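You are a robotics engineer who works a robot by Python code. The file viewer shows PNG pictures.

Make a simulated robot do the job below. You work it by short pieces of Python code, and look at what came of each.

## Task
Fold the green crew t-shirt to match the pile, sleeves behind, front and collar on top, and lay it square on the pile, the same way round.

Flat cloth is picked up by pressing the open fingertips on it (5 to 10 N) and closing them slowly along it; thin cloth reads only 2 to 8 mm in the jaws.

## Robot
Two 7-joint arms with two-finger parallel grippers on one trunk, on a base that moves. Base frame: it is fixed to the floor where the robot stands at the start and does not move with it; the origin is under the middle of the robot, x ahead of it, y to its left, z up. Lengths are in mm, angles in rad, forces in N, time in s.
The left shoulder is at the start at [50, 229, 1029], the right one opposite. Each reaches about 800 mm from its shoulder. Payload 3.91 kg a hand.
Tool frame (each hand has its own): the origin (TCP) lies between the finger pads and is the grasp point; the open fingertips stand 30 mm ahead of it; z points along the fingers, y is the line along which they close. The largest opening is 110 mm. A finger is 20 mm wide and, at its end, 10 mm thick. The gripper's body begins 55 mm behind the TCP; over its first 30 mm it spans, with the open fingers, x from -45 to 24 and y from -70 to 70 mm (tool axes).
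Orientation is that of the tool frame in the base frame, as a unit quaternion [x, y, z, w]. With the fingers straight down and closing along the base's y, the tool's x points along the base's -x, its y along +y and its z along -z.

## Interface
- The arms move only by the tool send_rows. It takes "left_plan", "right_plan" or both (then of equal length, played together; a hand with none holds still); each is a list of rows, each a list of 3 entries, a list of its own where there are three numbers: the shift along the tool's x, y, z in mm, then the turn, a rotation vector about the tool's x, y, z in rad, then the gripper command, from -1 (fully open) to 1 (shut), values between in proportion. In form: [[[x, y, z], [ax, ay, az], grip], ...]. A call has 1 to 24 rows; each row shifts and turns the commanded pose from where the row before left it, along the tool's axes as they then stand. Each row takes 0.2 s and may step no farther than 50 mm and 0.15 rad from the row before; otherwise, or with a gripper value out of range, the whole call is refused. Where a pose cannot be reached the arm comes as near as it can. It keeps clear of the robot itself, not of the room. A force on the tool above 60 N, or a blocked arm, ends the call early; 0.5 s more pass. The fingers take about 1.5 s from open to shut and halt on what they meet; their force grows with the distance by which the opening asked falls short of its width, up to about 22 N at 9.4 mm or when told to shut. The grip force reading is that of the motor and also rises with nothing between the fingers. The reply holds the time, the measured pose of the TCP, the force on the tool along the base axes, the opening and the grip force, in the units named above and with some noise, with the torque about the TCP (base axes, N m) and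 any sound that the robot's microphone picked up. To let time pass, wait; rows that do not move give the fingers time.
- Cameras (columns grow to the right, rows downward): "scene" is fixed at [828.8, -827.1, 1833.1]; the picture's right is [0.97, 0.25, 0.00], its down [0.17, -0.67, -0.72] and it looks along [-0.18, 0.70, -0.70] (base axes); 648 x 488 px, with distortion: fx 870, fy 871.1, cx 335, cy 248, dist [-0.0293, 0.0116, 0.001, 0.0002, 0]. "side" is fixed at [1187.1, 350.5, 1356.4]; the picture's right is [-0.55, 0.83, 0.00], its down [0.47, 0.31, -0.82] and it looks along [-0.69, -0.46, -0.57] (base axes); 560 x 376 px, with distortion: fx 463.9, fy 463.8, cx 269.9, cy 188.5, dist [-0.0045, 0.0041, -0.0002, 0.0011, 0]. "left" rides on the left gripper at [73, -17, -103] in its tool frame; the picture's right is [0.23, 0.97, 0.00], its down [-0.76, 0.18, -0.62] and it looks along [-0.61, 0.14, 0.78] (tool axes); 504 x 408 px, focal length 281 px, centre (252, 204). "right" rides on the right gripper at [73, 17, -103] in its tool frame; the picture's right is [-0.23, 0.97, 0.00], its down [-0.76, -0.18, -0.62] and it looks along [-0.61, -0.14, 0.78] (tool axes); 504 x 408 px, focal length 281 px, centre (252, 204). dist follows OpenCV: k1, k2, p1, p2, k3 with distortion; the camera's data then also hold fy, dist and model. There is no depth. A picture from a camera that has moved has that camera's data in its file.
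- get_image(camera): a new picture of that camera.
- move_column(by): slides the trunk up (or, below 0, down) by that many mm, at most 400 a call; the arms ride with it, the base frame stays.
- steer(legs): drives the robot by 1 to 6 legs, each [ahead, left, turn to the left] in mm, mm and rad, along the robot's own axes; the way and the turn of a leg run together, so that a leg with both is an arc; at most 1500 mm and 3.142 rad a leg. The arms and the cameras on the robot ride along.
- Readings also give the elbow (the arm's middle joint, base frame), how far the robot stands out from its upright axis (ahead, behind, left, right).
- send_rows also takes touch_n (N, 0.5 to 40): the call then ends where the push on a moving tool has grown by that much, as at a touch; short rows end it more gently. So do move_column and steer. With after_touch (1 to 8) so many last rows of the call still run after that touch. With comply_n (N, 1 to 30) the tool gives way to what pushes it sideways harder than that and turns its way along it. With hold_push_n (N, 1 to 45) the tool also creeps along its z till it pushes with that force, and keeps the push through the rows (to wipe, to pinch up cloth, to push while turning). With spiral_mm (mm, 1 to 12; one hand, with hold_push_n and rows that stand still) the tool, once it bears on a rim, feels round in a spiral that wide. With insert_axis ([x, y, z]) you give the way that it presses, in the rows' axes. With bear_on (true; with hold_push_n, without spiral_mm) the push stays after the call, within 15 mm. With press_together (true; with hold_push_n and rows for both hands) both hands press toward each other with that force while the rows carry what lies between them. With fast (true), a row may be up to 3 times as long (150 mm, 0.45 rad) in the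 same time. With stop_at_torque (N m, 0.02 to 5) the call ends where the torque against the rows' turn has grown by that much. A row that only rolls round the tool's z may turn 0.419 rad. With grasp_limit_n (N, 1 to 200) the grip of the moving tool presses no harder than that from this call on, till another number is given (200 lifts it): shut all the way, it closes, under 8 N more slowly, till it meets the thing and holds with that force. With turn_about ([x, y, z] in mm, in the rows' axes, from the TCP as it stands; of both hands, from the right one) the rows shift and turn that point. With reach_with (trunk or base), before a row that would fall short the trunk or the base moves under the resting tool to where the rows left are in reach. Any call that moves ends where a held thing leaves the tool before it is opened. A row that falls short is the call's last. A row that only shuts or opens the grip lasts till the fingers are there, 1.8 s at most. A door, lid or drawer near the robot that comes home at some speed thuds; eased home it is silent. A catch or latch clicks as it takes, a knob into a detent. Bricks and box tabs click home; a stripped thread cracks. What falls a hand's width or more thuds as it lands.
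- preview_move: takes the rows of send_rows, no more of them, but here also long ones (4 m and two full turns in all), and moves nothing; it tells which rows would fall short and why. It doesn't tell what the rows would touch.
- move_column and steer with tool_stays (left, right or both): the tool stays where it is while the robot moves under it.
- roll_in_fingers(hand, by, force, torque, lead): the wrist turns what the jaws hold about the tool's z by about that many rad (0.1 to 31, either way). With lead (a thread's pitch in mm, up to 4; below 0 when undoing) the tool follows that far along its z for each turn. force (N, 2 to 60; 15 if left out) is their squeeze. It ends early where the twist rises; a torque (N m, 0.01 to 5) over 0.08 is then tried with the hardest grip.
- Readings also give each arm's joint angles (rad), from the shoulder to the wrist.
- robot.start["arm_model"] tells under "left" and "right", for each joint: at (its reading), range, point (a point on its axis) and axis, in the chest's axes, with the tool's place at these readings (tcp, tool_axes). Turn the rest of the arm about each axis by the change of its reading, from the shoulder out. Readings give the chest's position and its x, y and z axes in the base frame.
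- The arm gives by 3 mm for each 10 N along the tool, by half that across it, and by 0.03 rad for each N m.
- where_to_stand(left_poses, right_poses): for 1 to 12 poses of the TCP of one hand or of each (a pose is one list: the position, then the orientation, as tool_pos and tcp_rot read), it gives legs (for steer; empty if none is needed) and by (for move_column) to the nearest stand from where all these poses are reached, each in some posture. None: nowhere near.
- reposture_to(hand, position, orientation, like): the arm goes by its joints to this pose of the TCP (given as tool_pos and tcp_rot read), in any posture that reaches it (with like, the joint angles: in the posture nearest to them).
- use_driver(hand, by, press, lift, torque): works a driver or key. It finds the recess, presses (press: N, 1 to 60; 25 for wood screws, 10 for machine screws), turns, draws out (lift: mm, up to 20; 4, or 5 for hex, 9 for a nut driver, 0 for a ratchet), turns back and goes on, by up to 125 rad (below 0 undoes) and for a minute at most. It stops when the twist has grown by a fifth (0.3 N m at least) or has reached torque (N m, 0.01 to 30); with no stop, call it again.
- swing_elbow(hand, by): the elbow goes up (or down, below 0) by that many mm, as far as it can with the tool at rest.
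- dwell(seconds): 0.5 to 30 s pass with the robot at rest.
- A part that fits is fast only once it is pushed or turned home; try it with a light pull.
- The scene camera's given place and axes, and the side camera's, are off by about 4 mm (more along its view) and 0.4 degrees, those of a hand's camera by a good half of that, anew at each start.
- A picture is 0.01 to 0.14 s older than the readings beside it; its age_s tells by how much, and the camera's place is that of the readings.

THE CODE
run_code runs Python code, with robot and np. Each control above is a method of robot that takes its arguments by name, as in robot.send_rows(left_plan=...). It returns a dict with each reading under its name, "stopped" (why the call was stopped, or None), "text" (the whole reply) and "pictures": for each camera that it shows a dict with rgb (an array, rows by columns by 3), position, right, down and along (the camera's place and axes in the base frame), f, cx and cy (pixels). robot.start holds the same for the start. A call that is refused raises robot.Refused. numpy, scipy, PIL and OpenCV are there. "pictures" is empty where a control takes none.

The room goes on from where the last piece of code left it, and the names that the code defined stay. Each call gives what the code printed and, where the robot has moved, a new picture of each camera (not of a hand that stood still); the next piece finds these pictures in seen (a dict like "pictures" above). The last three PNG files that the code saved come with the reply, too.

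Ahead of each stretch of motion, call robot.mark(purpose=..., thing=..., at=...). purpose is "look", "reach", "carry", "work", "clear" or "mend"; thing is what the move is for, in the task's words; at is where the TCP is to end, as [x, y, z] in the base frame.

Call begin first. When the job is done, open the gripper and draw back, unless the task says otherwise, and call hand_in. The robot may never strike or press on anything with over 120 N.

Request:
begin()

```text
The code runs in /workdir/runs/start0.
t: 0.0
left_tool_pos: [392.2, 146.5, 1113.9]
left_tcp_rot: [-0.002, 1.0, 0.003, 0.005]
left_ft_force: [0.0, 0.0, 0.0]
left_torque: [0.0, 0.0, 0.0]
left_width: 109.8
left_grasp_force: 0.1
left_joint angles: [2.541, 0.565, -1.976, 1.641, -0.784, 1.705, -2.18]
left_elbow: [210.2, 379.0, 1248.9]
right_tool_pos: [359.8, -206.9, 1055.4]
right_tcp_rot: [0.001, 1.0, -0.001, -0.004]
right_ft_force: [0.0, 0.0, 0.0]
right_torque: [0.0, 0.0, 0.0]
right_width: 109.8
right_grasp_force: 0.0
right_joint angles: [2.443, 0.857, -1.901, 1.934, -0.929, 1.716, -2.112]
right_elbow: [194.9, -451.0, 1191.9]
trunk travel left (down, up): [-249.0, 254.0]
robot x, y, heading: [0.6, -1.2, 0.003]
stands out: [440.0, 300.0, 450.0, 520.0]
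chest position: [-0.1, 0.0, 1029.5]
chest axes: [[1.0, 0.0, 0.0], [0.0, 1.0, 0.0], [0.0, 0.0, 1.0]]
at 0 s; pictures: scene, right, left, side
```

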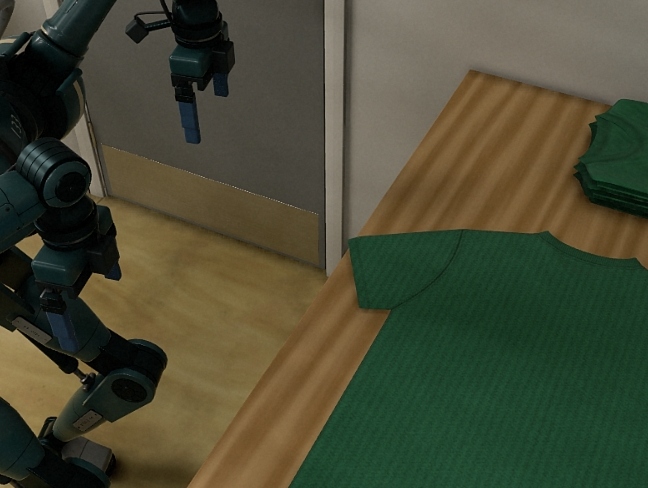

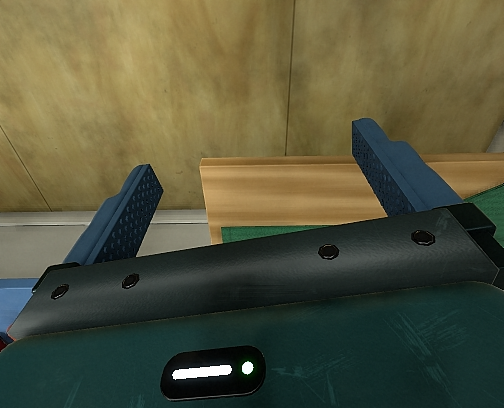

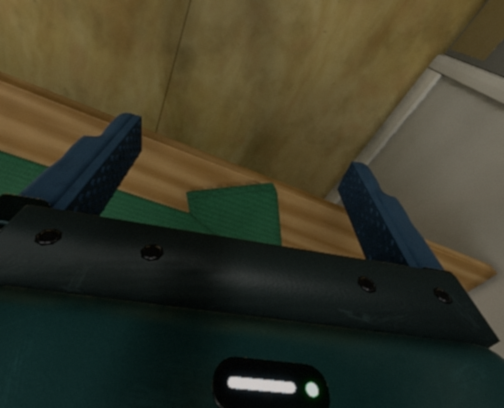

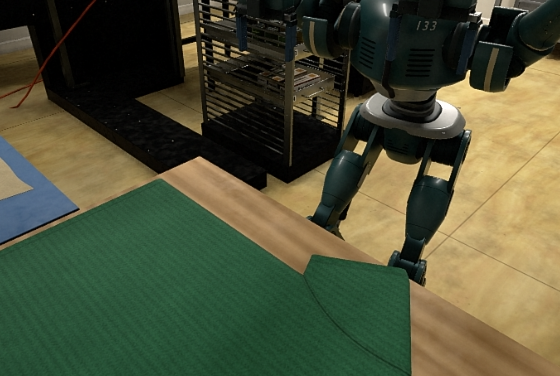

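```python
from PIL import Image
import cv2, json
S=robot.start
print(S.keys())
for k,v in S.items():
    if k not in('pictures','text'): print(k,v)
for k,p in S['pictures'].items():
    print(k,{a:b for a,b in p.items() if a!='rgb'})
def save(p,name,s=2,box=None):
    im=Image.fromarray(p['rgb'] if isinstance(p,dict) else p)
    if box: im=im.crop(box)
    im=im.resize((int(im.width*s),int(im.height*s)),Image.LANCZOS); im.save(name)
save(S['pictures']['scene'],'scene.png',2)
save(S['pictures']['side'],'side.png',2)
```

```text
dict_keys(['stopped', 'text', 't', 'left_tool_pos', 'left_tcp_rot', 'left_ft_force', 'left_torque', 'left_width', 'left_grasp_force', 'left_joint angles', 'left_elbow', 'right_tool_pos', 'right_tcp_rot', 'right_ft_force', 'right_torque', 'right_width', 'right_grasp_force', 'right_joint angles', 'right_elbow', 'trunk travel left (down, up)', 'robot x, y, heading', 'stands out', 'chest position', 'chest axes', 'pictures', 'arm_model'])
stopped None
t 0.0
left_tool_pos [392.2, 146.5, 1113.9]
left_tcp_rot [-0.002, 1.0, 0.003, 0.005]
left_ft_force [0.0, 0.0, 0.0]
left_torque [0.0, 0.0, 0.0]
left_width 109.8
left_grasp_force 0.1
left_joint angles [2.541, 0.565, -1.976, 1.641, -0.784, 1.705, -2.18]
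left_elbow [210.2, 379.0, 1248.9]
right_tool_pos [359.8, -206.9, 1055.4]
right_tcp_rot [0.001, 1.0, -0.001, -0.004]
right_ft_force [0.0, 0.0, 0.0]
right_torque [0.0, 0.0, 0.0]
right_width 109.8
right_grasp_force 0.0
right_joint angles [2.443, 0.857, -1.901, 1.934, -0.929, 1.716, -2.112]
right_elbow [194.9, -451.0, 1191.9]
trunk travel left (down, up) [-249.0, 254.0]
robot x, y, heading [0.6, -1.2, 0.003]
stands out [440.0, 300.0, 450.0, 520.0]
chest position [-0.1, 0.0, 1029.5]
chest axes [[1.0, 0.0, 0.0], [0.0, 1.0, 0.0], [0.0, 0.0, 1.0]]
arm_model {'left': {'at': [2.5419, 0.56514, -1.97571, 1.64026, -0.78418, 1.70571, -2.18027], 'range': [[-1.15192, 2.96706], [-0.40143, 2.56563], [-2.56563, 2.56563], [0.03491, 2.51327], [-2.86234, 2.86234], [-2.00713, 2.00713], [-3.00197, 3.00197]], 'point': [[50.0, 164.6, 0.0], [50.0, 229.0, 0.0], [94.3, 278.8, 64.8], [209.8, 379.5, 219.8], [274.7, 311.2, 247.0], [390.7, 145.6, 274.5], [391.1, 145.9, 219.5]], 'axis': [[0.0, -1.0, 0.0], [-0.8256, 0.0, 0.5643], [-0.4766, -0.5355, -0.6972], [0.6398, 0.3326, -0.6929], [-0.5684, 0.8116, -0.1352], [0.8183, 0.5747, 0.0097], [-0.0083, -0.005, 1.0]], 'slides': [False, False, False, False, False, False, False], 'tcp': [392.2, 146.6, 84.6], 'tool_axes': [[-1.0, -0.0028, -0.0083], [-0.0029, 1.0, 0.005], [0.0083, 0.005, -1.0]]}, 'right': {'at': [2.44346, 0.85731, -1.90014, 1.934, -0.92904, 1.71636, -2.1122], 'range': [[-1.15192, 2.96706], [-0.40143, 2.56563], [-2.56563, 2.56563], [0.03491, 2.51327], [-2.86234, 2.86234], [-2.00713, 2.00713], [-3.00197, 3.00197]], 'point': [[50.0, -164.6, 0.0], [50.0, -229.0, 0.0], [89.1, -299.3, 46.6], [194.6, -451.0, 162.2], [256.6, -379.4, 187.4], [361.1, -206.5, 216.0], [360.7, -206.6, 161.0]], 'axis': [[0.0, -1.0, 0.0], [0.766, 0.0, -0.6428], [0.4207, -0.7561,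 0.5013], [-0.5677, 0.2116, 0.7956], [0.512, 0.8475, 0.1399], [-0.8562, 0.5166, 0.0041], [-0.0062, -0.0024, -1.0]], 'slides': [False, False, False, False, False, False, False], 'tcp': [359.9, -207.0, 26.0], 'tool_axes': [[-1.0, 0.0014, 0.0062], [0.0014, 1.0, -0.0024], [-0.0062, -0.0024, -1.0]]}}
scene {'position': array([ 828.8, -827.1, 1833.1]), 'right': array([0.9691, 0.2466, 0.    ]), 'down': array([ 0.1717, -0.6745, -0.718 ]), 'along': array([-0.1771,  0.6958, -0.6961]), 'f': 870.0, 'cx': 335.0, 'cy': 248.0, 'fy': 871.1, 'dist': array([-0.0293,  0.0116,  0.001 ,  0.0002,  0.    ]), 'model': 'radial', 'age_s': 0.028}
right {'position': array([ 287.7, -188.7, 1158.5]), 'right': array([ 0.2288,  0.9735, -0.004 ]), 'down': array([ 0.7666, -0.1776,  0.6171]), 'along': array([ 0.6   , -0.1443, -0.7869]), 'f': 280.6, 'cx': 252.0, 'cy': 204.0, 'age_s': 0.042}
left {'position': array([ 318.7,  130.1, 1215.3]), 'right': array([-0.2298,  0.9732,  0.0037]), 'down': array([0.7573, 0.1764, 0.6288]), 'along': array([ 0.6114,  0.1473, -0.7776]), 'f': 280.6, 'cx': 252.0, 'cy': 204.0, 'age_s': 0.022}
side {'position': array([1187.1,  350.5, 1356.4]), 'right': array([-0.5547,  0.832 ,  0.    ]), 'down': array([ 0.4704,  0.3136, -0.8248]), 'along': array([-0.6863, -0.4576, -0.5654]), 'f': 463.9, 'cx': 269.9, 'cy': 188.5, 'fy': 463.8, 'dist': array([-0.0045,  0.0041, -0.0002,  0.0011,  0.    ]), 'model': 'radial', 'age_s': 0.047}
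at 0 s; pictures: scene.png, side.png
```

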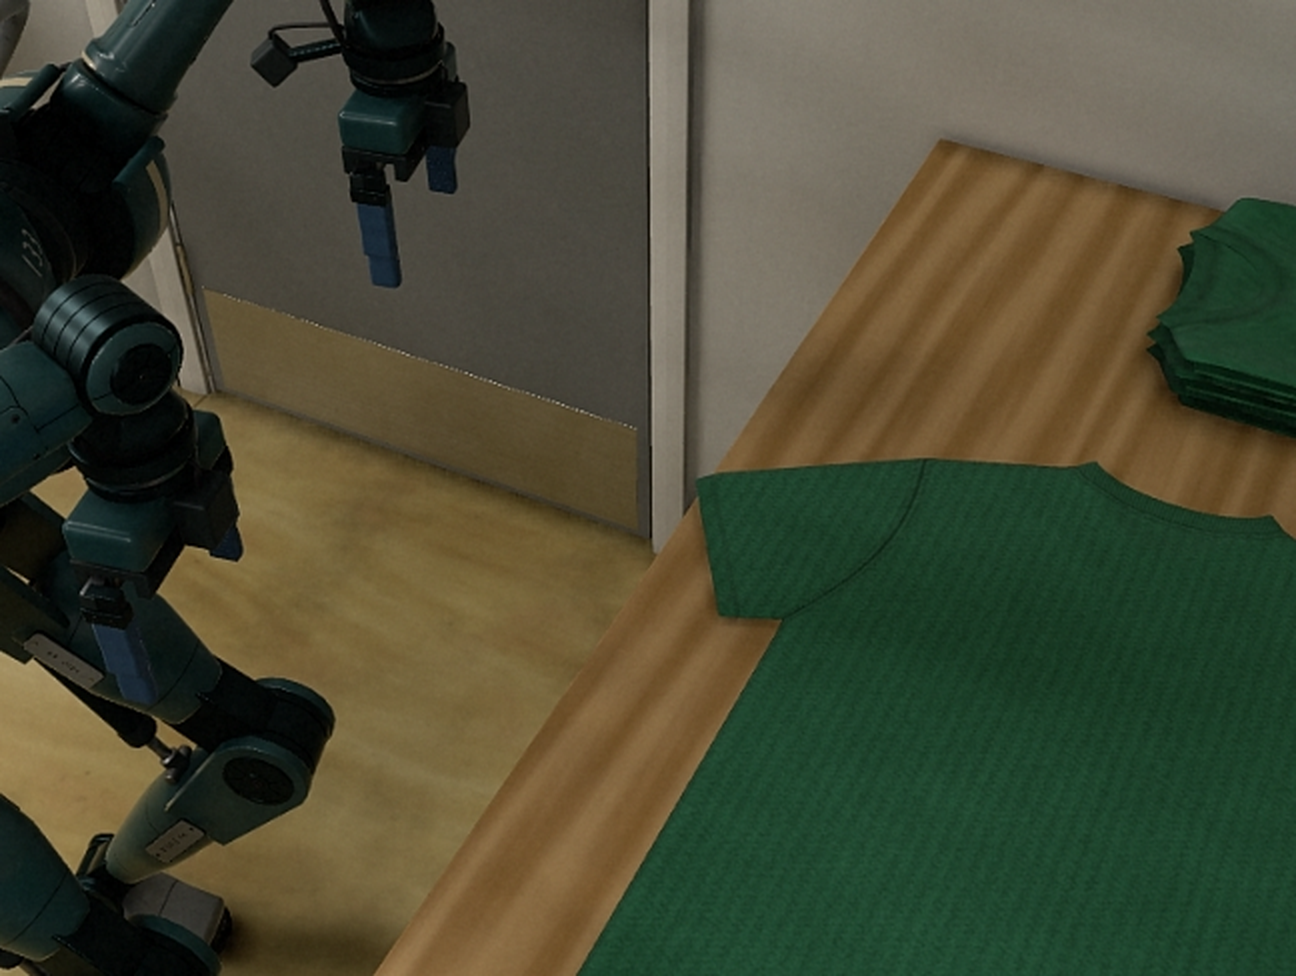

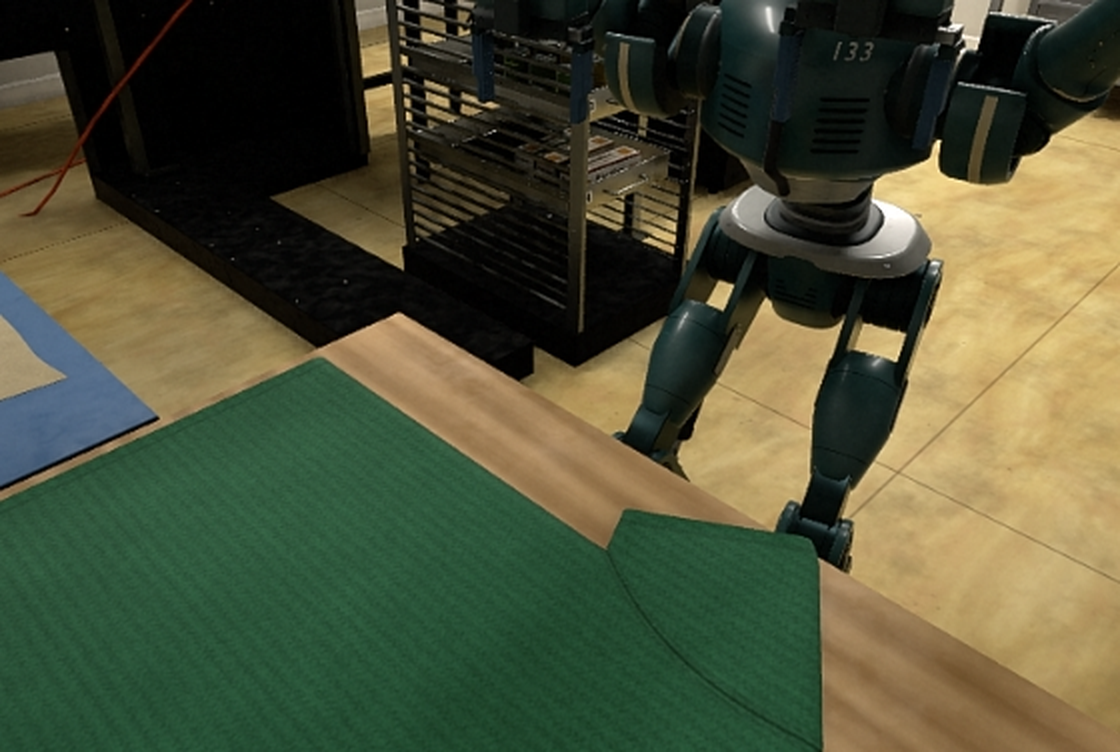

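```python
def ray(p,u,v):
    fx=p['f']; fy=p.get('fy',fx)
    if 'dist' in p and p['dist'] is not None:
        K=np.array([[fx,0,p['cx']],[0,fy,p['cy']],[0,0,1.]])
        x,y=cv2.undistortPoints(np.array([[[u,v]]],float),K,np.array(p['dist'],float))[0,0]
    else:
        x=(u-p['cx'])/fx;y=(v-p['cy'])/fy
    d=x*np.array(p['right'])+y*np.array(p['down'])+np.array(p['along'])
    return np.array(p['position'],float),d/np.linalg.norm(d)
def onz(p,u,v,z):
    o,d=ray(p,u,v); return o+d*(z-o[2])/d[2]
def tri(*obs):
    A=np.zeros((3,3));b=np.zeros(3);rs=[]
    for p,u,v in obs:
        o,d=ray(p,u,v);M=np.eye(3)-np.outer(d,d);A+=M;b+=M@o;rs.append((o,M))
    X=np.linalg.solve(A,b)
    return X.round(1),[round(float(np.linalg.norm(M@(X-o))),1) for o,M in rs]
def proj(p,X):
    X=np.atleast_2d(np.array(X,float))-np.array(p['position'])
    x=X@np.array(p['right']);y=X@np.array(p['down']);z=X@np.array(p['along'])
    x=x/z;y=y/z
    if 'dist' in p and p['dist'] is not None:
        k1,k2,p1,p2,k3=p['dist'];r2=x*x+y*y;k=1+k1*r2+k2*r2**2+k3*r2**3
        x,y=x*k+2*p1*x*y+p2*(r2+2*x*x),y*k+p1*(r2+2*y*y)+2*p2*x*y
    return np.stack([p['cx']+p['f']*x,p['cy']+p.get('fy',p['f'])*y,z],1)
P0=S['pictures'];sc=P0['scene'];sd=P0['side'];L=P0['left'];Rr=P0['right']
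print('sleeve top',tri((sc,349,239),(sd,408,270),(L,273,183)),tri((sc,349,239),(sd,408,270)))
print('sleeve bot',tri((sc,360,308),(sd,312,254.5),(L,187,192)),tri((sc,360,308),(sd,312,254.5)))
print('armpit',tri((sc,390,309.5),(sd,304,274)))
print('hem',tri((sd,160,178.5),(Rr,222,227)))
print('table corner',tri((sd,199.5,156),(Rr,201,158)))
print('table corner left',tri((sc,471,69.5),(L,497,272)))
save(sc,'a.png',6,(540,80,648,240))
save(sc,'b.png',5,(520,200,648,300))
```

```text
sleeve top (array([586.2, 231.1, 802.8]), [1.9, 2.0, 2.6]) (array([585.3, 229.9, 801.8]), [1.3, 1.3])
sleeve bot (array([641.8,  81.1, 802.6]), [3.1, 4.8, 5.2]) (array([641.1,  77.5, 803.1]), [2.6, 2.6])
armpit (array([687.6,  88.6, 800.3]), [2.7, 2.7])
hem (array([ 607.7, -323.2,  793.7]), [4.3, 4.3])
table corner (array([ 474.7, -319.4,  785.8]), [8.4, 8.4])
table corner left (array([714.5, 821.4, 799.5]), [2.0, 2.0])
at 0 s; pictures: a.png, b.png
```

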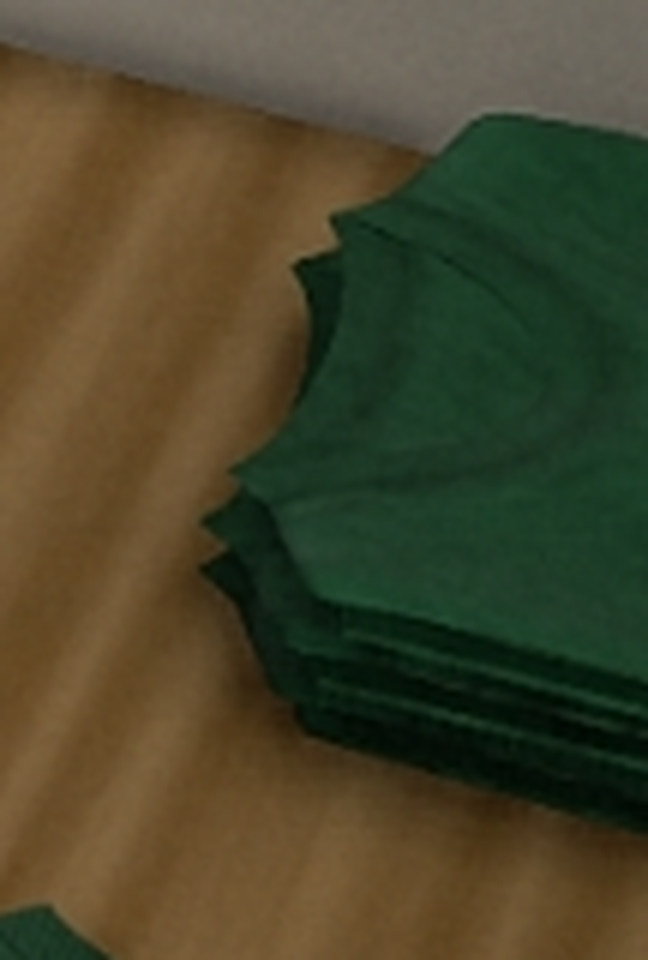

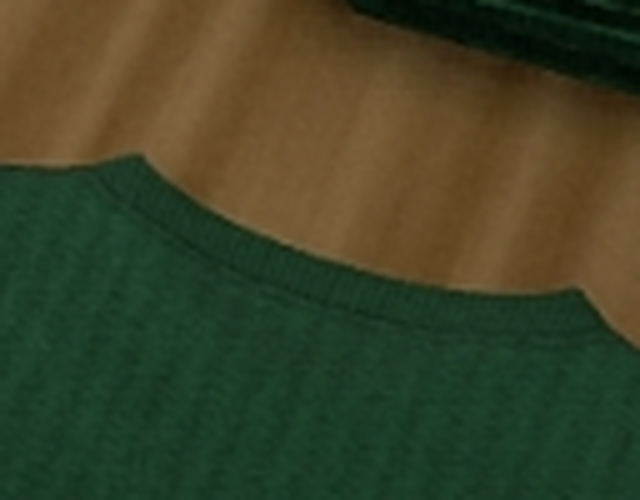

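```python
from PIL import ImageDraw
def ortho(p,z,xr=(400,1500),yr=(-500,1000),s=1.0):
    # picture: up = +x, left = +y
    W=int((yr[1]-yr[0])*s);H=int((xr[1]-xr[0])*s)
    yy=yr[1]-(np.arange(W)+.5)/s; xx=xr[1]-(np.arange(H)+.5)/s
    X,Y=np.meshgrid(xx,yy,indexing='ij')
    q=proj(p,np.stack([X.ravel(),Y.ravel(),np.full(X.size,z)],1))
    u=q[:,0].reshape(H,W).astype(np.float32);v=q[:,1].reshape(H,W).astype(np.float32)
    h,w=p['rgb'].shape[:2]
    ok=(q[:,2].reshape(H,W)>0)&(u>=0)&(u<=w-1)&(v>=0)&(v<=h-1)
    im=cv2.remap(np.ascontiguousarray(p['rgb']),u,v,cv2.INTER_CUBIC); im[~ok]=0
    return im,ok
def grid(im,xr,yr,s,step=100,name='o.png',pts=None,gain=1.0):
    im=np.clip(im.astype(float)*gain,0,255).astype(np.uint8)
    I=Image.fromarray(im);d=ImageDraw.Draw(I,'RGBA')
    for x in range(int(np.ceil(xr[0]/step)*step),xr[1]+1,step):
        r=(xr[1]-x)*s;d.line([(0,r),(I.width,r)],fill=(255,255,255,70));d.text((2,r+1),str(x),fill=(255,255,0))
    for y in range(int(np.ceil(yr[0]/step)*step),yr[1]+1,step):
        c=(yr[1]-y)*s;d.line([(c,0),(c,I.height)],fill=(255,255,255,70));d.text((c+2,2),str(y),fill=(255,255,0))
    if pts is not None:
        for q in pts:
            c=(yr[1]-q[1])*s;r=(xr[1]-q[0])*s;d.ellipse([c-3,r-3,c+3,r+3],outline=(255,0,0,255))
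    I.save(name)
def omap(ps,z,xr=(400,1500),yr=(-500,1000),s=0.9,name='o.png',step=100,pts=None,gain=1.3):
    acc=None
    for p in ps:
        im,ok=ortho(p,z,xr,yr,s)
        if acc is None: acc=im;got=ok
        else: acc[~got&ok]=im[~got&ok];got=got|ok
    grid(acc,xr,yr,s,step,name,pts,gain)
omap([sc,sd],801,name='o.png')
omap([sd],801,name='o2.png')
```

```text
at 0 s; pictures: o.png, o2.png
```

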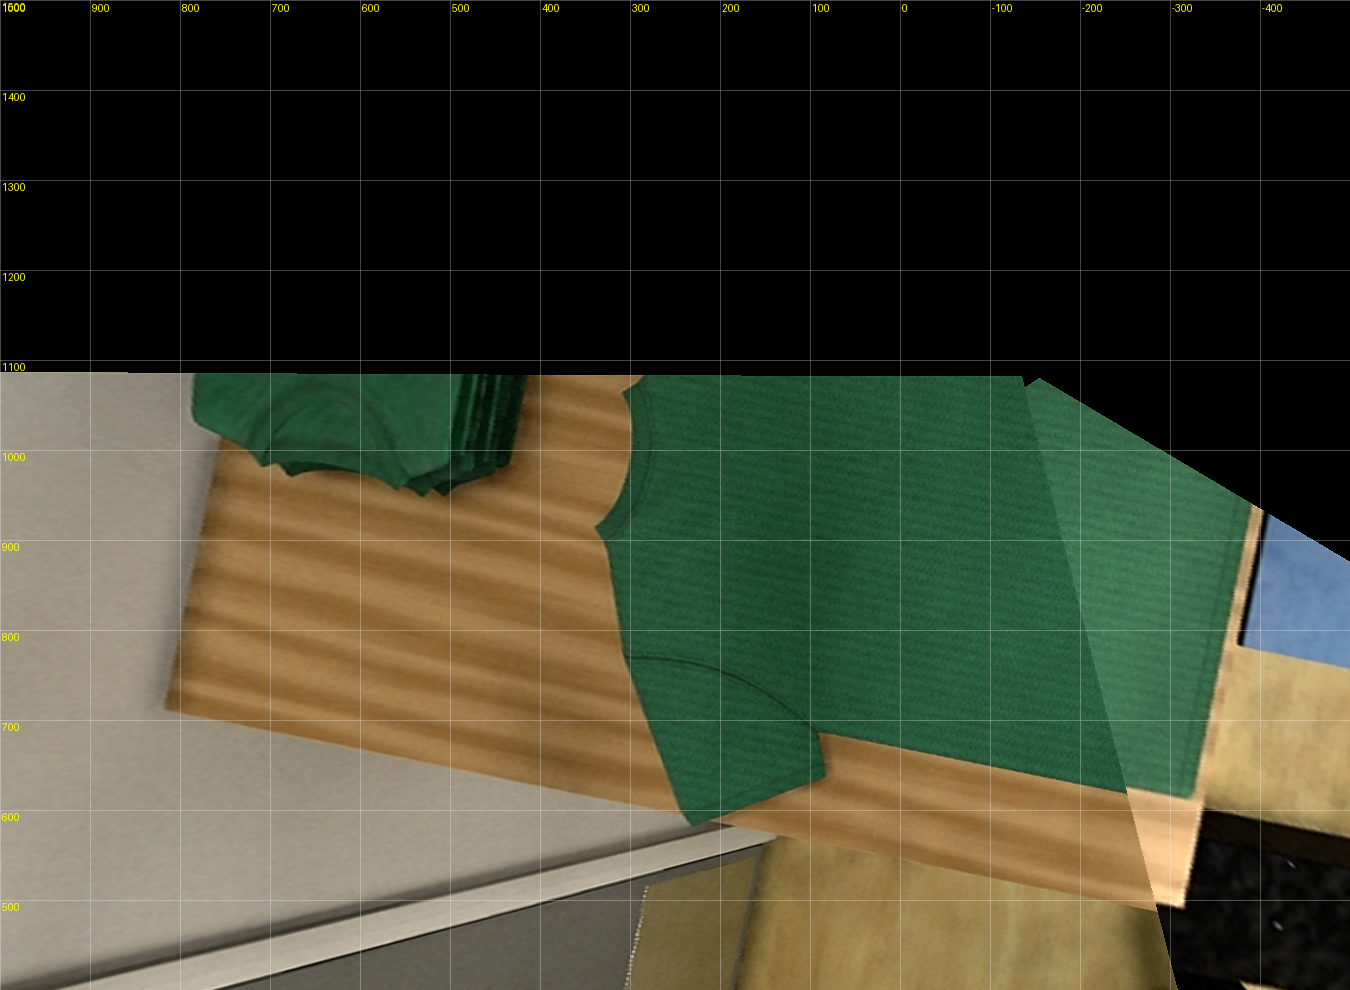

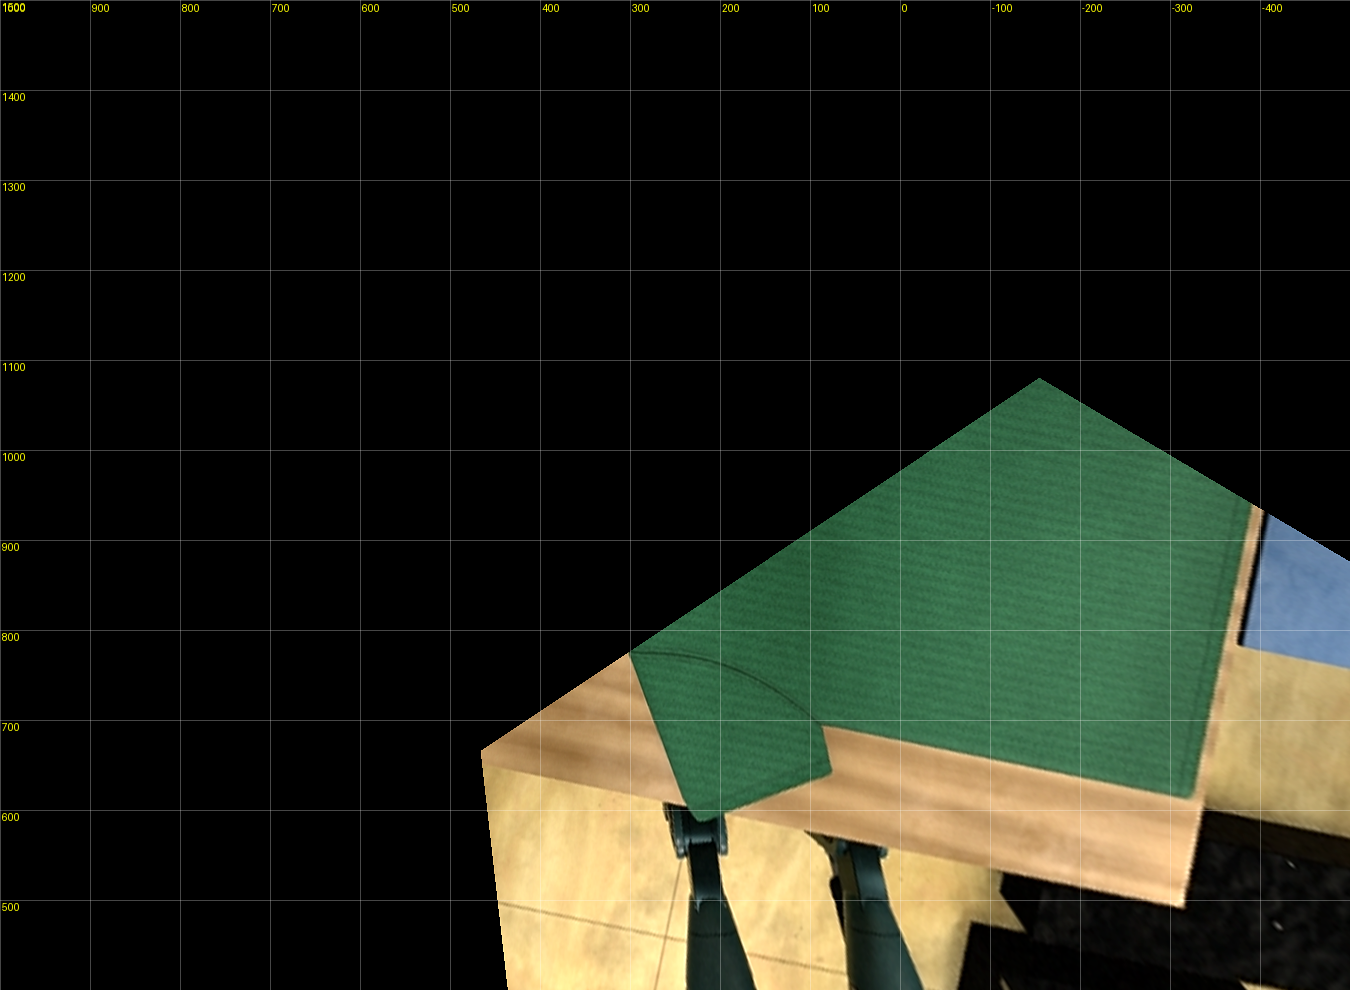

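```python
from scipy.spatial.transform import Rotation as Rot, Slerp
TH=-0.194; T0=np.array([491.,-314.,0])
U=np.array([np.cos(TH),np.sin(TH),0]);V=np.array([-np.sin(TH),np.cos(TH),0]);Z=np.array([0,0,1.])
def W(u,v,z): return T0+u*U+v*V+z*Z
def T(X):
    d=np.array(X,float)-T0; return np.array([d@U,d@V,d[2]]).round(1)
RD=Rot.from_quat([0,1,0,0])
def ori(yaw=0,tilt=0,roll=0):
    # fingers down, closing along table v; tilt>0: fingers lean to the hand's ahead; yaw about z (deg)
    return Rot.from_euler('z',TH+np.radians(yaw))*Rot.from_euler('y',-np.radians(tilt))*Rot.from_euler('x',np.radians(roll))*RD
def pose(u,v,z,R): return list(map(float,W(u,v,z)))+list(map(float,R.as_quat()))
for n,(a,b) in dict(hem=(sd,(160,178.5)),).items(): print(n,T(onz(a,*b,801)))
for n,(a,b) in dict(st=(sc,(349,239)),sb=(sc,(360,308)),ap=(sc,(390,309.5)),sh=(sc,(463,229)),c1=(sc,(548.5,231)),c2=(sc,(636,258)),cm=(sc,(592,256)),tc=(sc,(471,69.5)),te=(sc,(187,487)),tc0=(sd,(199.5,156)),te2=(sd,(559,360))).items(): print(n,T(onz(a,*b,801)))
import inspect
print([m for m in dir(robot) if not m.startswith('_')])
for u in (130,300,400,500,600,700):
    for tl in (0,30):
        try:
            r=robot.where_to_stand(left_poses=[pose(u,600,830,ori(0,tl))],right_poses=[pose(u,80,830,ori(0,tl))])
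            print(u,tl,r['text'] if isinstance(r,dict) else r)
        except Exception as e: print(u,tl,e)
```

```text
hem [122.1  17.3 801. ]
st [-13.9 553.8 801. ]
sb [ 68.5 416.7 801. ]
ap [112.9 434.2 801. ]
sh [155.1 662.1 801. ]
c1 [291.6 721.3 801. ]
c2 [443.6 719.7 801. ]
cm [375.  692.4 801. ]
tc [   2.  1151.3  801. ]
te [ -8.5  26.7 801. ]
tc0 [  0.9   1.7 801. ]
te2 [ -3.7 791.2 801. ]
['Refused', 'start']
130 0 legs: [[225.0, 0.0, 0.0]]
by: 0.0
130 30 legs: [[150.0, 0.0, 0.0]]
by: 0.0
300 0 legs: [[375.0, 0.0, 0.0]]
by: 0.0
300 30 legs: [[300.0, 0.0, 0.0]]
by: 0.0
400 0 legs: [[375.0, 0.0, 0.0]]
by: 0.0
400 30 legs: [[375.0, 0.0, 0.0]]
by: 0.0
500 0 legs: None
by: None
500 30 legs: [[375.0, -75.0, 0.0], [0.0, 0.0, -0.262]]
by: 0.0
600 0 legs: None
by: None
600 30 legs: None
by: None
700 0 legs: None
by: None
700 30 legs: None
by: None
at 0 s; pictures: scene, side
```

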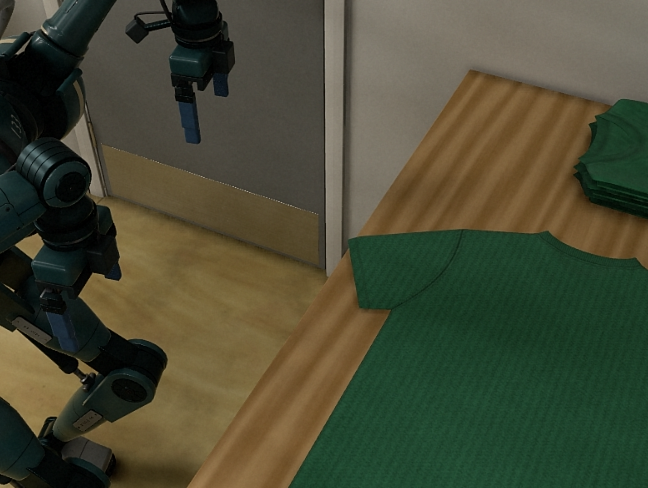

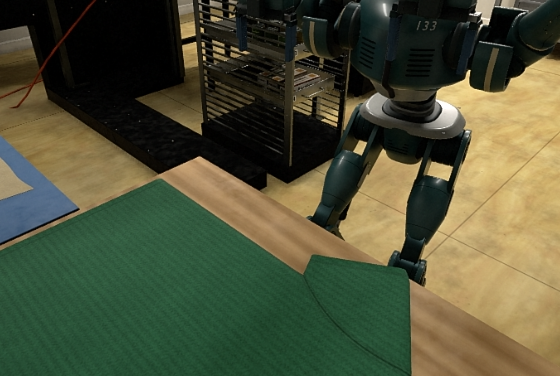

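```python
def q(l=None,r=None):
    k={}
    if l: k['left_poses']=l
    if r: k['right_poses']=r
    try:
        x=robot.where_to_stand(**k); return x['text'].replace('\n',' ')
    except Exception as e: return 'ERR '+str(e)
print('far side',q([pose(600,80,830,ori(180))],[pose(600,600,830,ori(180))]))
print('right end',q([pose(230,60,830,ori(90))],[pose(600,60,830,ori(90))]))
print('right end2',q([pose(230,350,830,ori(90))],[pose(500,350,830,ori(90))]))
for u in (420,450,480,510,540,570,600,640):
    print(u,[q([pose(u,600,830,ori(0,t))],None) for t in (0,20,45)])
for u in (450,500,550,600,650,700):
    print('pile',u,[q([pose(u,1080,z,ori(0,t))],[pose(u,870,z,ori(0,t))]) for t,z in ((0,1100),(45,1100),(80,1200))])
# robot parts
for n,(a,b) in dict(waist=(413,118),waistfront=(425,138),kneeL=(430,190),kneeR=(345,165)).items():
    o,d=ray(sd,a,b); print(n,[ (o+d*(x-o[0])/d[0]).round() for x in (0,100,200)])
save(sd,'a.png',4,(280,40,520,300))
save(sc,'b.png',4,(0,180,240,488))
```

```text
far side legs: None by: None
right end legs: [[450.0, -450.0, 0.0], [0.0, 0.0, 1.047]] by: 0.0
right end2 legs: None by: None
420 ['legs: [[375.0, 0.0, 0.0], [0.0, 0.0, -0.524]] by: 0.0', 'legs: [[375.0, 0.0, 0.0], [0.0, 0.0, -0.262]] by: 0.0', 'legs: [[375.0, 0.0, 0.0]] by: 0.0']
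450 ['legs: [[375.0, 0.0, 0.0], [0.0, 0.0, -0.524]] by: 0.0', 'legs: [[375.0, 0.0, 0.0], [0.0, 0.0, -0.524]] by: 0.0', 'legs: [[375.0, 0.0, 0.0]] by: 0.0']
480 ['legs: [[375.0, 150.0, 0.0], [0.0, 0.0, -1.047]] by: -100.0', 'legs: [[375.0, 0.0, 0.0], [0.0, 0.0, -0.524]] by: 0.0', 'legs: [[375.0, 0.0, 0.0], [0.0, 0.0, -0.262]] by: 0.0']
510 ['legs: [[375.0, 150.0, 0.0], [0.0, 0.0, -1.047]] by: -100.0', 'legs: [[375.0, 0.0, 0.0], [0.0, 0.0, -0.524]] by: 0.0', 'legs: [[375.0, 0.0, 0.0], [0.0, 0.0, -0.262]] by: 0.0']
540 ['legs: [[375.0, 150.0, 0.0], [0.0, 0.0, -1.047]] by: -100.0', 'legs: [[375.0, 225.0, 0.0], [0.0, 0.0, -1.047]] by: 0.0', 'legs: [[375.0, 0.0, 0.0], [0.0, 0.0, -0.524]] by: 0.0']
570 ['legs: [[375.0, 150.0, 0.0], [0.0, 0.0, -1.047]] by: -100.0', 'legs: [[375.0, 150.0, 0.0], [0.0, 0.0, -1.047]] by: -100.0', 'legs: [[375.0, 0.0, 0.0], [0.0, 0.0, -0.524]] by: 0.0']
600 ['legs: [[450.0, 450.0, 0.0], [0.0, 0.0, -1.571]] by: -100.0', 'legs: [[375.0, 150.0, 0.0], [0.0, 0.0, -1.047]] by: -100.0', 'legs: [[375.0, 225.0, 0.0], [0.0, 0.0, -1.047]] by: 0.0']
640 ['legs: None by: None', 'legs: [[375.0, 225.0, 0.0], [0.0, 0.0, -1.571]] by: 0.0', 'legs: [[375.0, 150.0, 0.0], [0.0, 0.0, -1.047]] by: -100.0']
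pile 450 ['legs: None by: None', 'legs: [[450.0, 525.0, 0.0]] by: 100.0', 'legs: [[450.0, 525.0, 0.0]] by: 100.0']
pile 500 ['legs: None by: None', 'legs: [[450.0, 525.0, 0.0]] by: 100.0', 'legs: [[450.0, 525.0, 0.0]] by: 100.0']
pile 550 ['legs: None by: None', 'legs: None by: None', 'legs: [[450.0, 525.0, 0.0]] by: 100.0']
pile 600 ['legs: None by: None', 'legs: None by: None', 'legs: None by: None']
pile 650 ['legs: None by: None', 'legs: None by: None', 'legs: None by: None']
pile 700 ['legs: None by: None', 'legs: None by: None', 'legs: None by: None']
waist [array([  0.,  33., 794.]), array([100.,  59., 841.]), array([200.,  86., 889.])]
waistfront [array([  0.,  76., 745.]), array([100.,  99., 796.]), array([200., 122., 848.])]
kneeL [array([  0., 121., 587.]), array([100., 140., 651.]), array([200., 159., 716.])]
kneeR [array([   0., -152.,  579.]), array([ 100., -110.,  645.]), array([200., -68., 710.])]
at 0 s; pictures: scene, side, a.png, b.png
```

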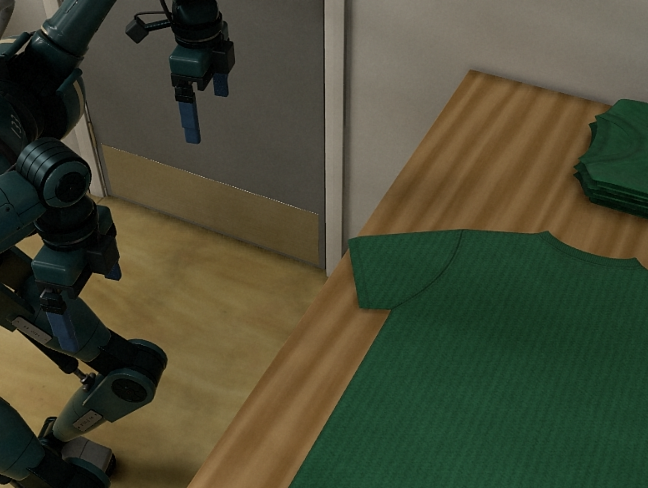

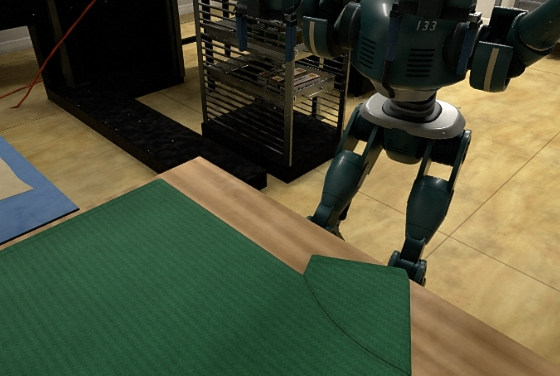

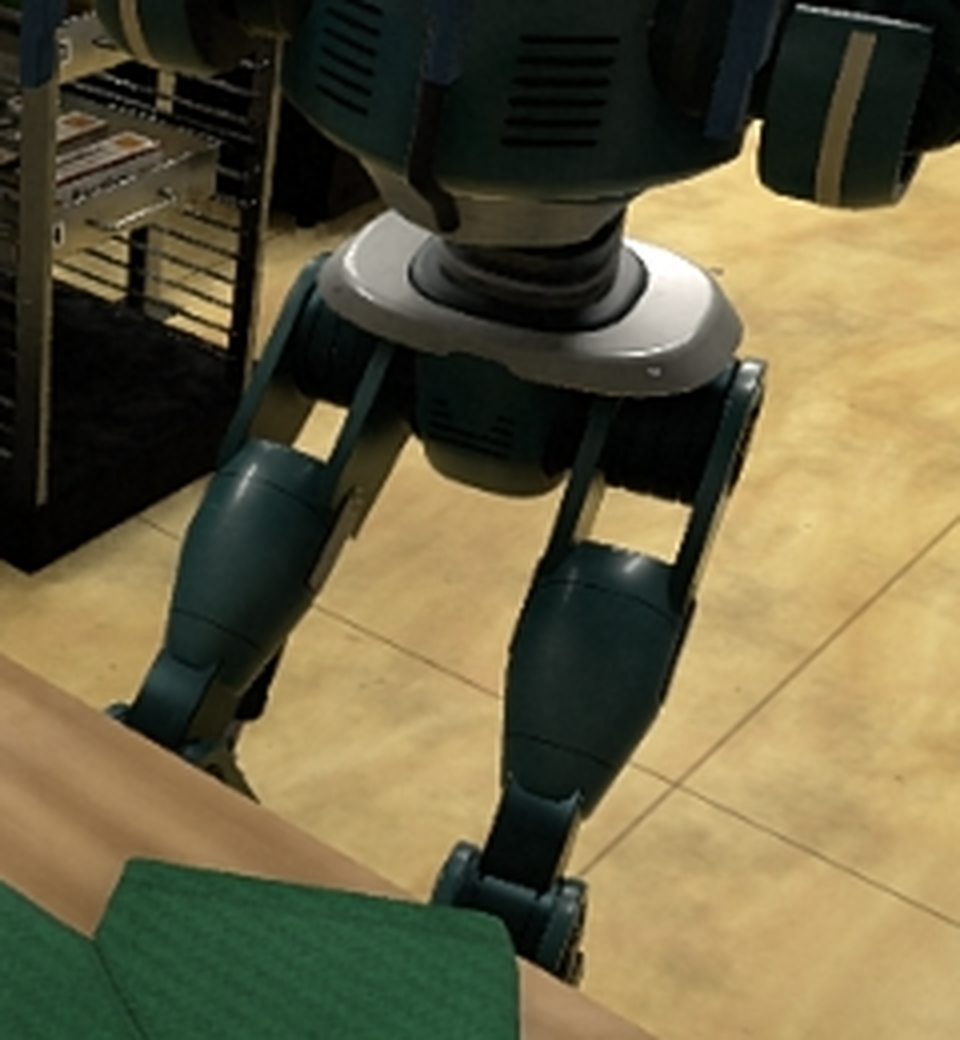

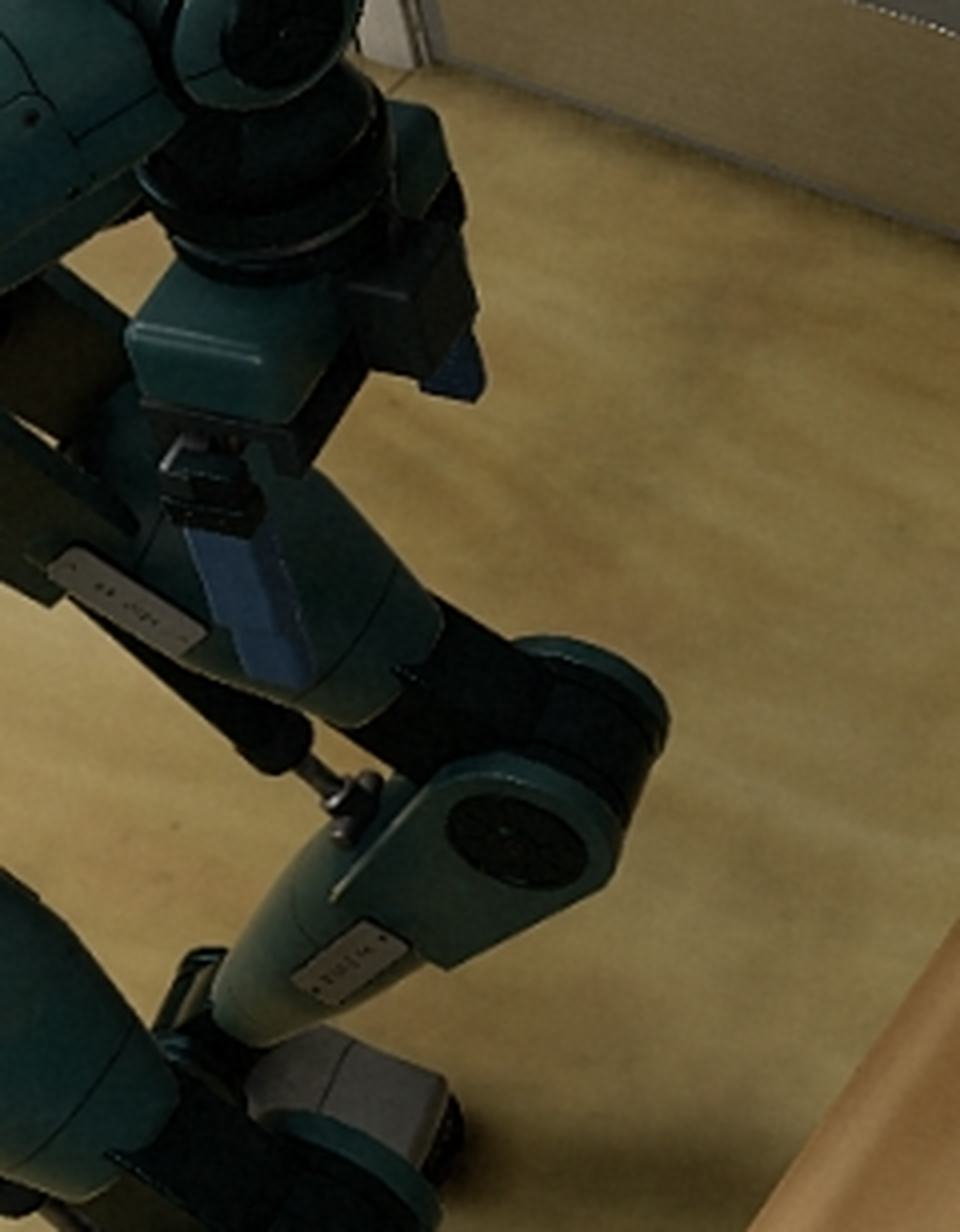

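```python
from scipy.optimize import least_squares
AM=S['arm_model']
def fk(h,q):
    m=AM[h];R=np.eye(3);t=np.zeros(3);pts=[]
    for i in range(7):
        a=np.array(m['axis'][i]);a=a/np.linalg.norm(a);p=np.array(m['point'][i])
        pts.append(R@p+t)
        Ri=Rot.from_rotvec(a*(q[i]-m['at'][i])).as_matrix()
        t=R@(p-Ri@p)+t;R=R@Ri
    return R@np.array(m['tcp'])+t,R@np.array(m['tool_axes']).T,np.array(pts)
def ik(h,p,R,stand,q0=None,w=0.5):
    # stand: (u,v,heading rel. table in deg, chest z)
    c=W(stand[0],stand[1],stand[3]);Rc=Rot.from_euler('z',TH+np.radians(stand[2]))
    pl=Rc.inv().apply(np.array(p)-c);Rl=(Rc.inv()*R).as_matrix()
    rg=np.array(AM[h]['range']);q0=np.clip(np.array(AM[h]['at'] if q0 is None else q0),rg[:,0]+.031,rg[:,1]-.031)
    def f(q):
        a,B,_=fk(h,q);return np.r_[a-pl,200*Rot.from_matrix(B.T@Rl).as_rotvec(),w*(q-q0)]
    s=least_squares(f,q0,bounds=(rg[:,0]+.03,rg[:,1]-.03),max_nfev=60)
    e=np.linalg.norm(s.fun[:6]);pts=fk(h,s.x)[2]
    return s.x,e,np.array([T(c+Rc.apply(x)) for x in pts])
cur=dict(S)
def upd(r):
    global cur
    for k,v in r.items():
        if k!='pictures': cur[k]=v
    return r
def hp(h): return np.array(cur[h+'_tool_pos'],float),Rot.from_quat(cur[h+'_tcp_rot'])
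def G(w): return float(np.clip(1-2*w/110.,-1,1))
def rows_from(p,R,seq):
    out=[]
    for (p2,R2,g) in seq:
        out.append([[float(x) for x in R.inv().apply(p2-p)],[float(x) for x in (R.inv()*R2).as_rotvec()],float(g)])
        p,R=p2,R2
    return out
from scipy.interpolate import PchipInterpolator, CubicSpline
def ease(s,k=0.6): return (1-k)*s+k*(0.5-0.5*np.cos(np.pi*s))
def path(h,wps,n,g,ts=None,k=0.6,start=None):
    # wps: [(pos,Rot)], smooth curve from the present pose; g: grip value or list
    p0,R0=start if start else hp(h)
    P=np.array([p0]+[w[0] for w in wps]);Rs=Rot.concatenate([R0]+[w[1] for w in wps])
    if ts is None:
        d=np.linalg.norm(np.diff(P,axis=0),axis=1)+150*np.array([(Rs[i].inv()*Rs[i+1]).magnitude() for i in range(len(wps))])+1e-6
        ts=np.r_[0,np.cumsum(d)]/d.sum()
    f=PchipInterpolator(ts,P);sl=Slerp(ts,Rs)
    ss=np.clip(ease(np.arange(1,n+1)/n,k),0,ts[-1])
    gs=[g]*n if np.isscalar(g) else g
    return [(f(s),sl([s])[0],gs[i]) for i,s in enumerate(ss)]
def plans(**seqs):
    return {h+'_plan':rows_from(*hp(h),s) for h,s in seqs.items()}
def chk(pl):
    for k,r in pl.items(): print(k,len(r),'max step',round(max(np.linalg.norm(x[0]) for x in r),1),round(max(np.linalg.norm(x[1]) for x in r),3))
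def stand():
    x,y,a=cur['robot x, y, heading'];t=T([x,y,0]);return (t[0],t[1],round(np.degrees(a-TH),1),cur['chest position'][2])
def show():
    print('t',cur['t'],'stand',stand(),'stopped',cur.get('stopped'))
    for h in('left','right'):
        p,R=hp(h);print(h,'tcp',T(p),'tip',T(p+R.apply([0,0,30])),'w',cur[h+'_width'],'gf',cur[h+'_grasp_force'],'F',cur[h+'_ft_force'],'elbow',T(cur[h+'_elbow']),'q',cur[h+'_joint angles'])
def leg_to(u,v,hd):
    x,y,a=cur['robot x, y, heading'];g=W(u,v,0);th=TH+np.radians(hd)-a
    d=Rot.from_euler('z',-(a+th/2)).apply(g-np.array([x,y,0]))/np.sinc(th/2/np.pi)
    return [float(d[0]),float(d[1]),float(th)]
show()
# table-frame maps: up=+u, left=+v
def orthoT(p,z,ur,vr,s):
    Wd=int((vr[1]-vr[0])*s);H=int((ur[1]-ur[0])*s)
    vv=vr[1]-(np.arange(Wd)+.5)/s; uu=ur[1]-(np.arange(H)+.5)/s
    A,B=np.meshgrid(uu,vv,indexing='ij')
    X=T0+A.reshape(-1,1)*U+B.reshape(-1,1)*V+z*Z
    q=proj(p,X)
    u=q[:,0].reshape(H,Wd).astype(np.float32);v=q[:,1].reshape(H,Wd).astype(np.float32)
    h,w=p['rgb'].shape[:2]
    ok=(q[:,2].reshape(H,Wd)>0)&(u>=0)&(u<=w-1)&(v>=0)&(v<=h-1)
    im=cv2.remap(np.ascontiguousarray(p['rgb']),u,v,cv2.INTER_CUBIC); im[~ok]=0
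    return im,ok
def tmap(ps,z,ur=(-100,800),vr=(-100,1200),s=1.0,name='o.png',step=100,pts=None,gain=1.4):
    acc=None
    for p in ps:
        im,ok=orthoT(p,z,ur,vr,s)
        if acc is None: acc=im;got=ok
        else: acc[~got&ok]=im[~got&ok];got=got|ok
    grid(acc,ur,vr,s,step,name,pts,gain)
tmap([sd,sc],0,(-1500,1200),(-1800,1400),0.4,'floor.png',200)
tmap([sc,sd],801,name='o.png')
```

```text
t 0.0 stand (np.float64(-541.5), np.float64(212.4), np.float64(11.3), 1029.5) stopped None
left tcp [-185.7  432.8 1113.9] tip [-185.5  433.  1083.9] w 109.8 gf 0.1 F [0.0, 0.0, 0.0] elbow [-409.1  625.9 1248.9] q [2.541, 0.565, -1.976, 1.641, -0.784, 1.705, -2.18]
right tcp [-149.4   79.8 1055.4] tip [-149.6   79.7 1025.4] w 109.8 gf 0.0 F [0.0, 0.0, 0.0] elbow [-264.1 -191.5 1191.9] q [2.443, 0.857, -1.901, 1.934, -0.929, 1.716, -2.112]
at 0 s; pictures: floor.png, o.png
```

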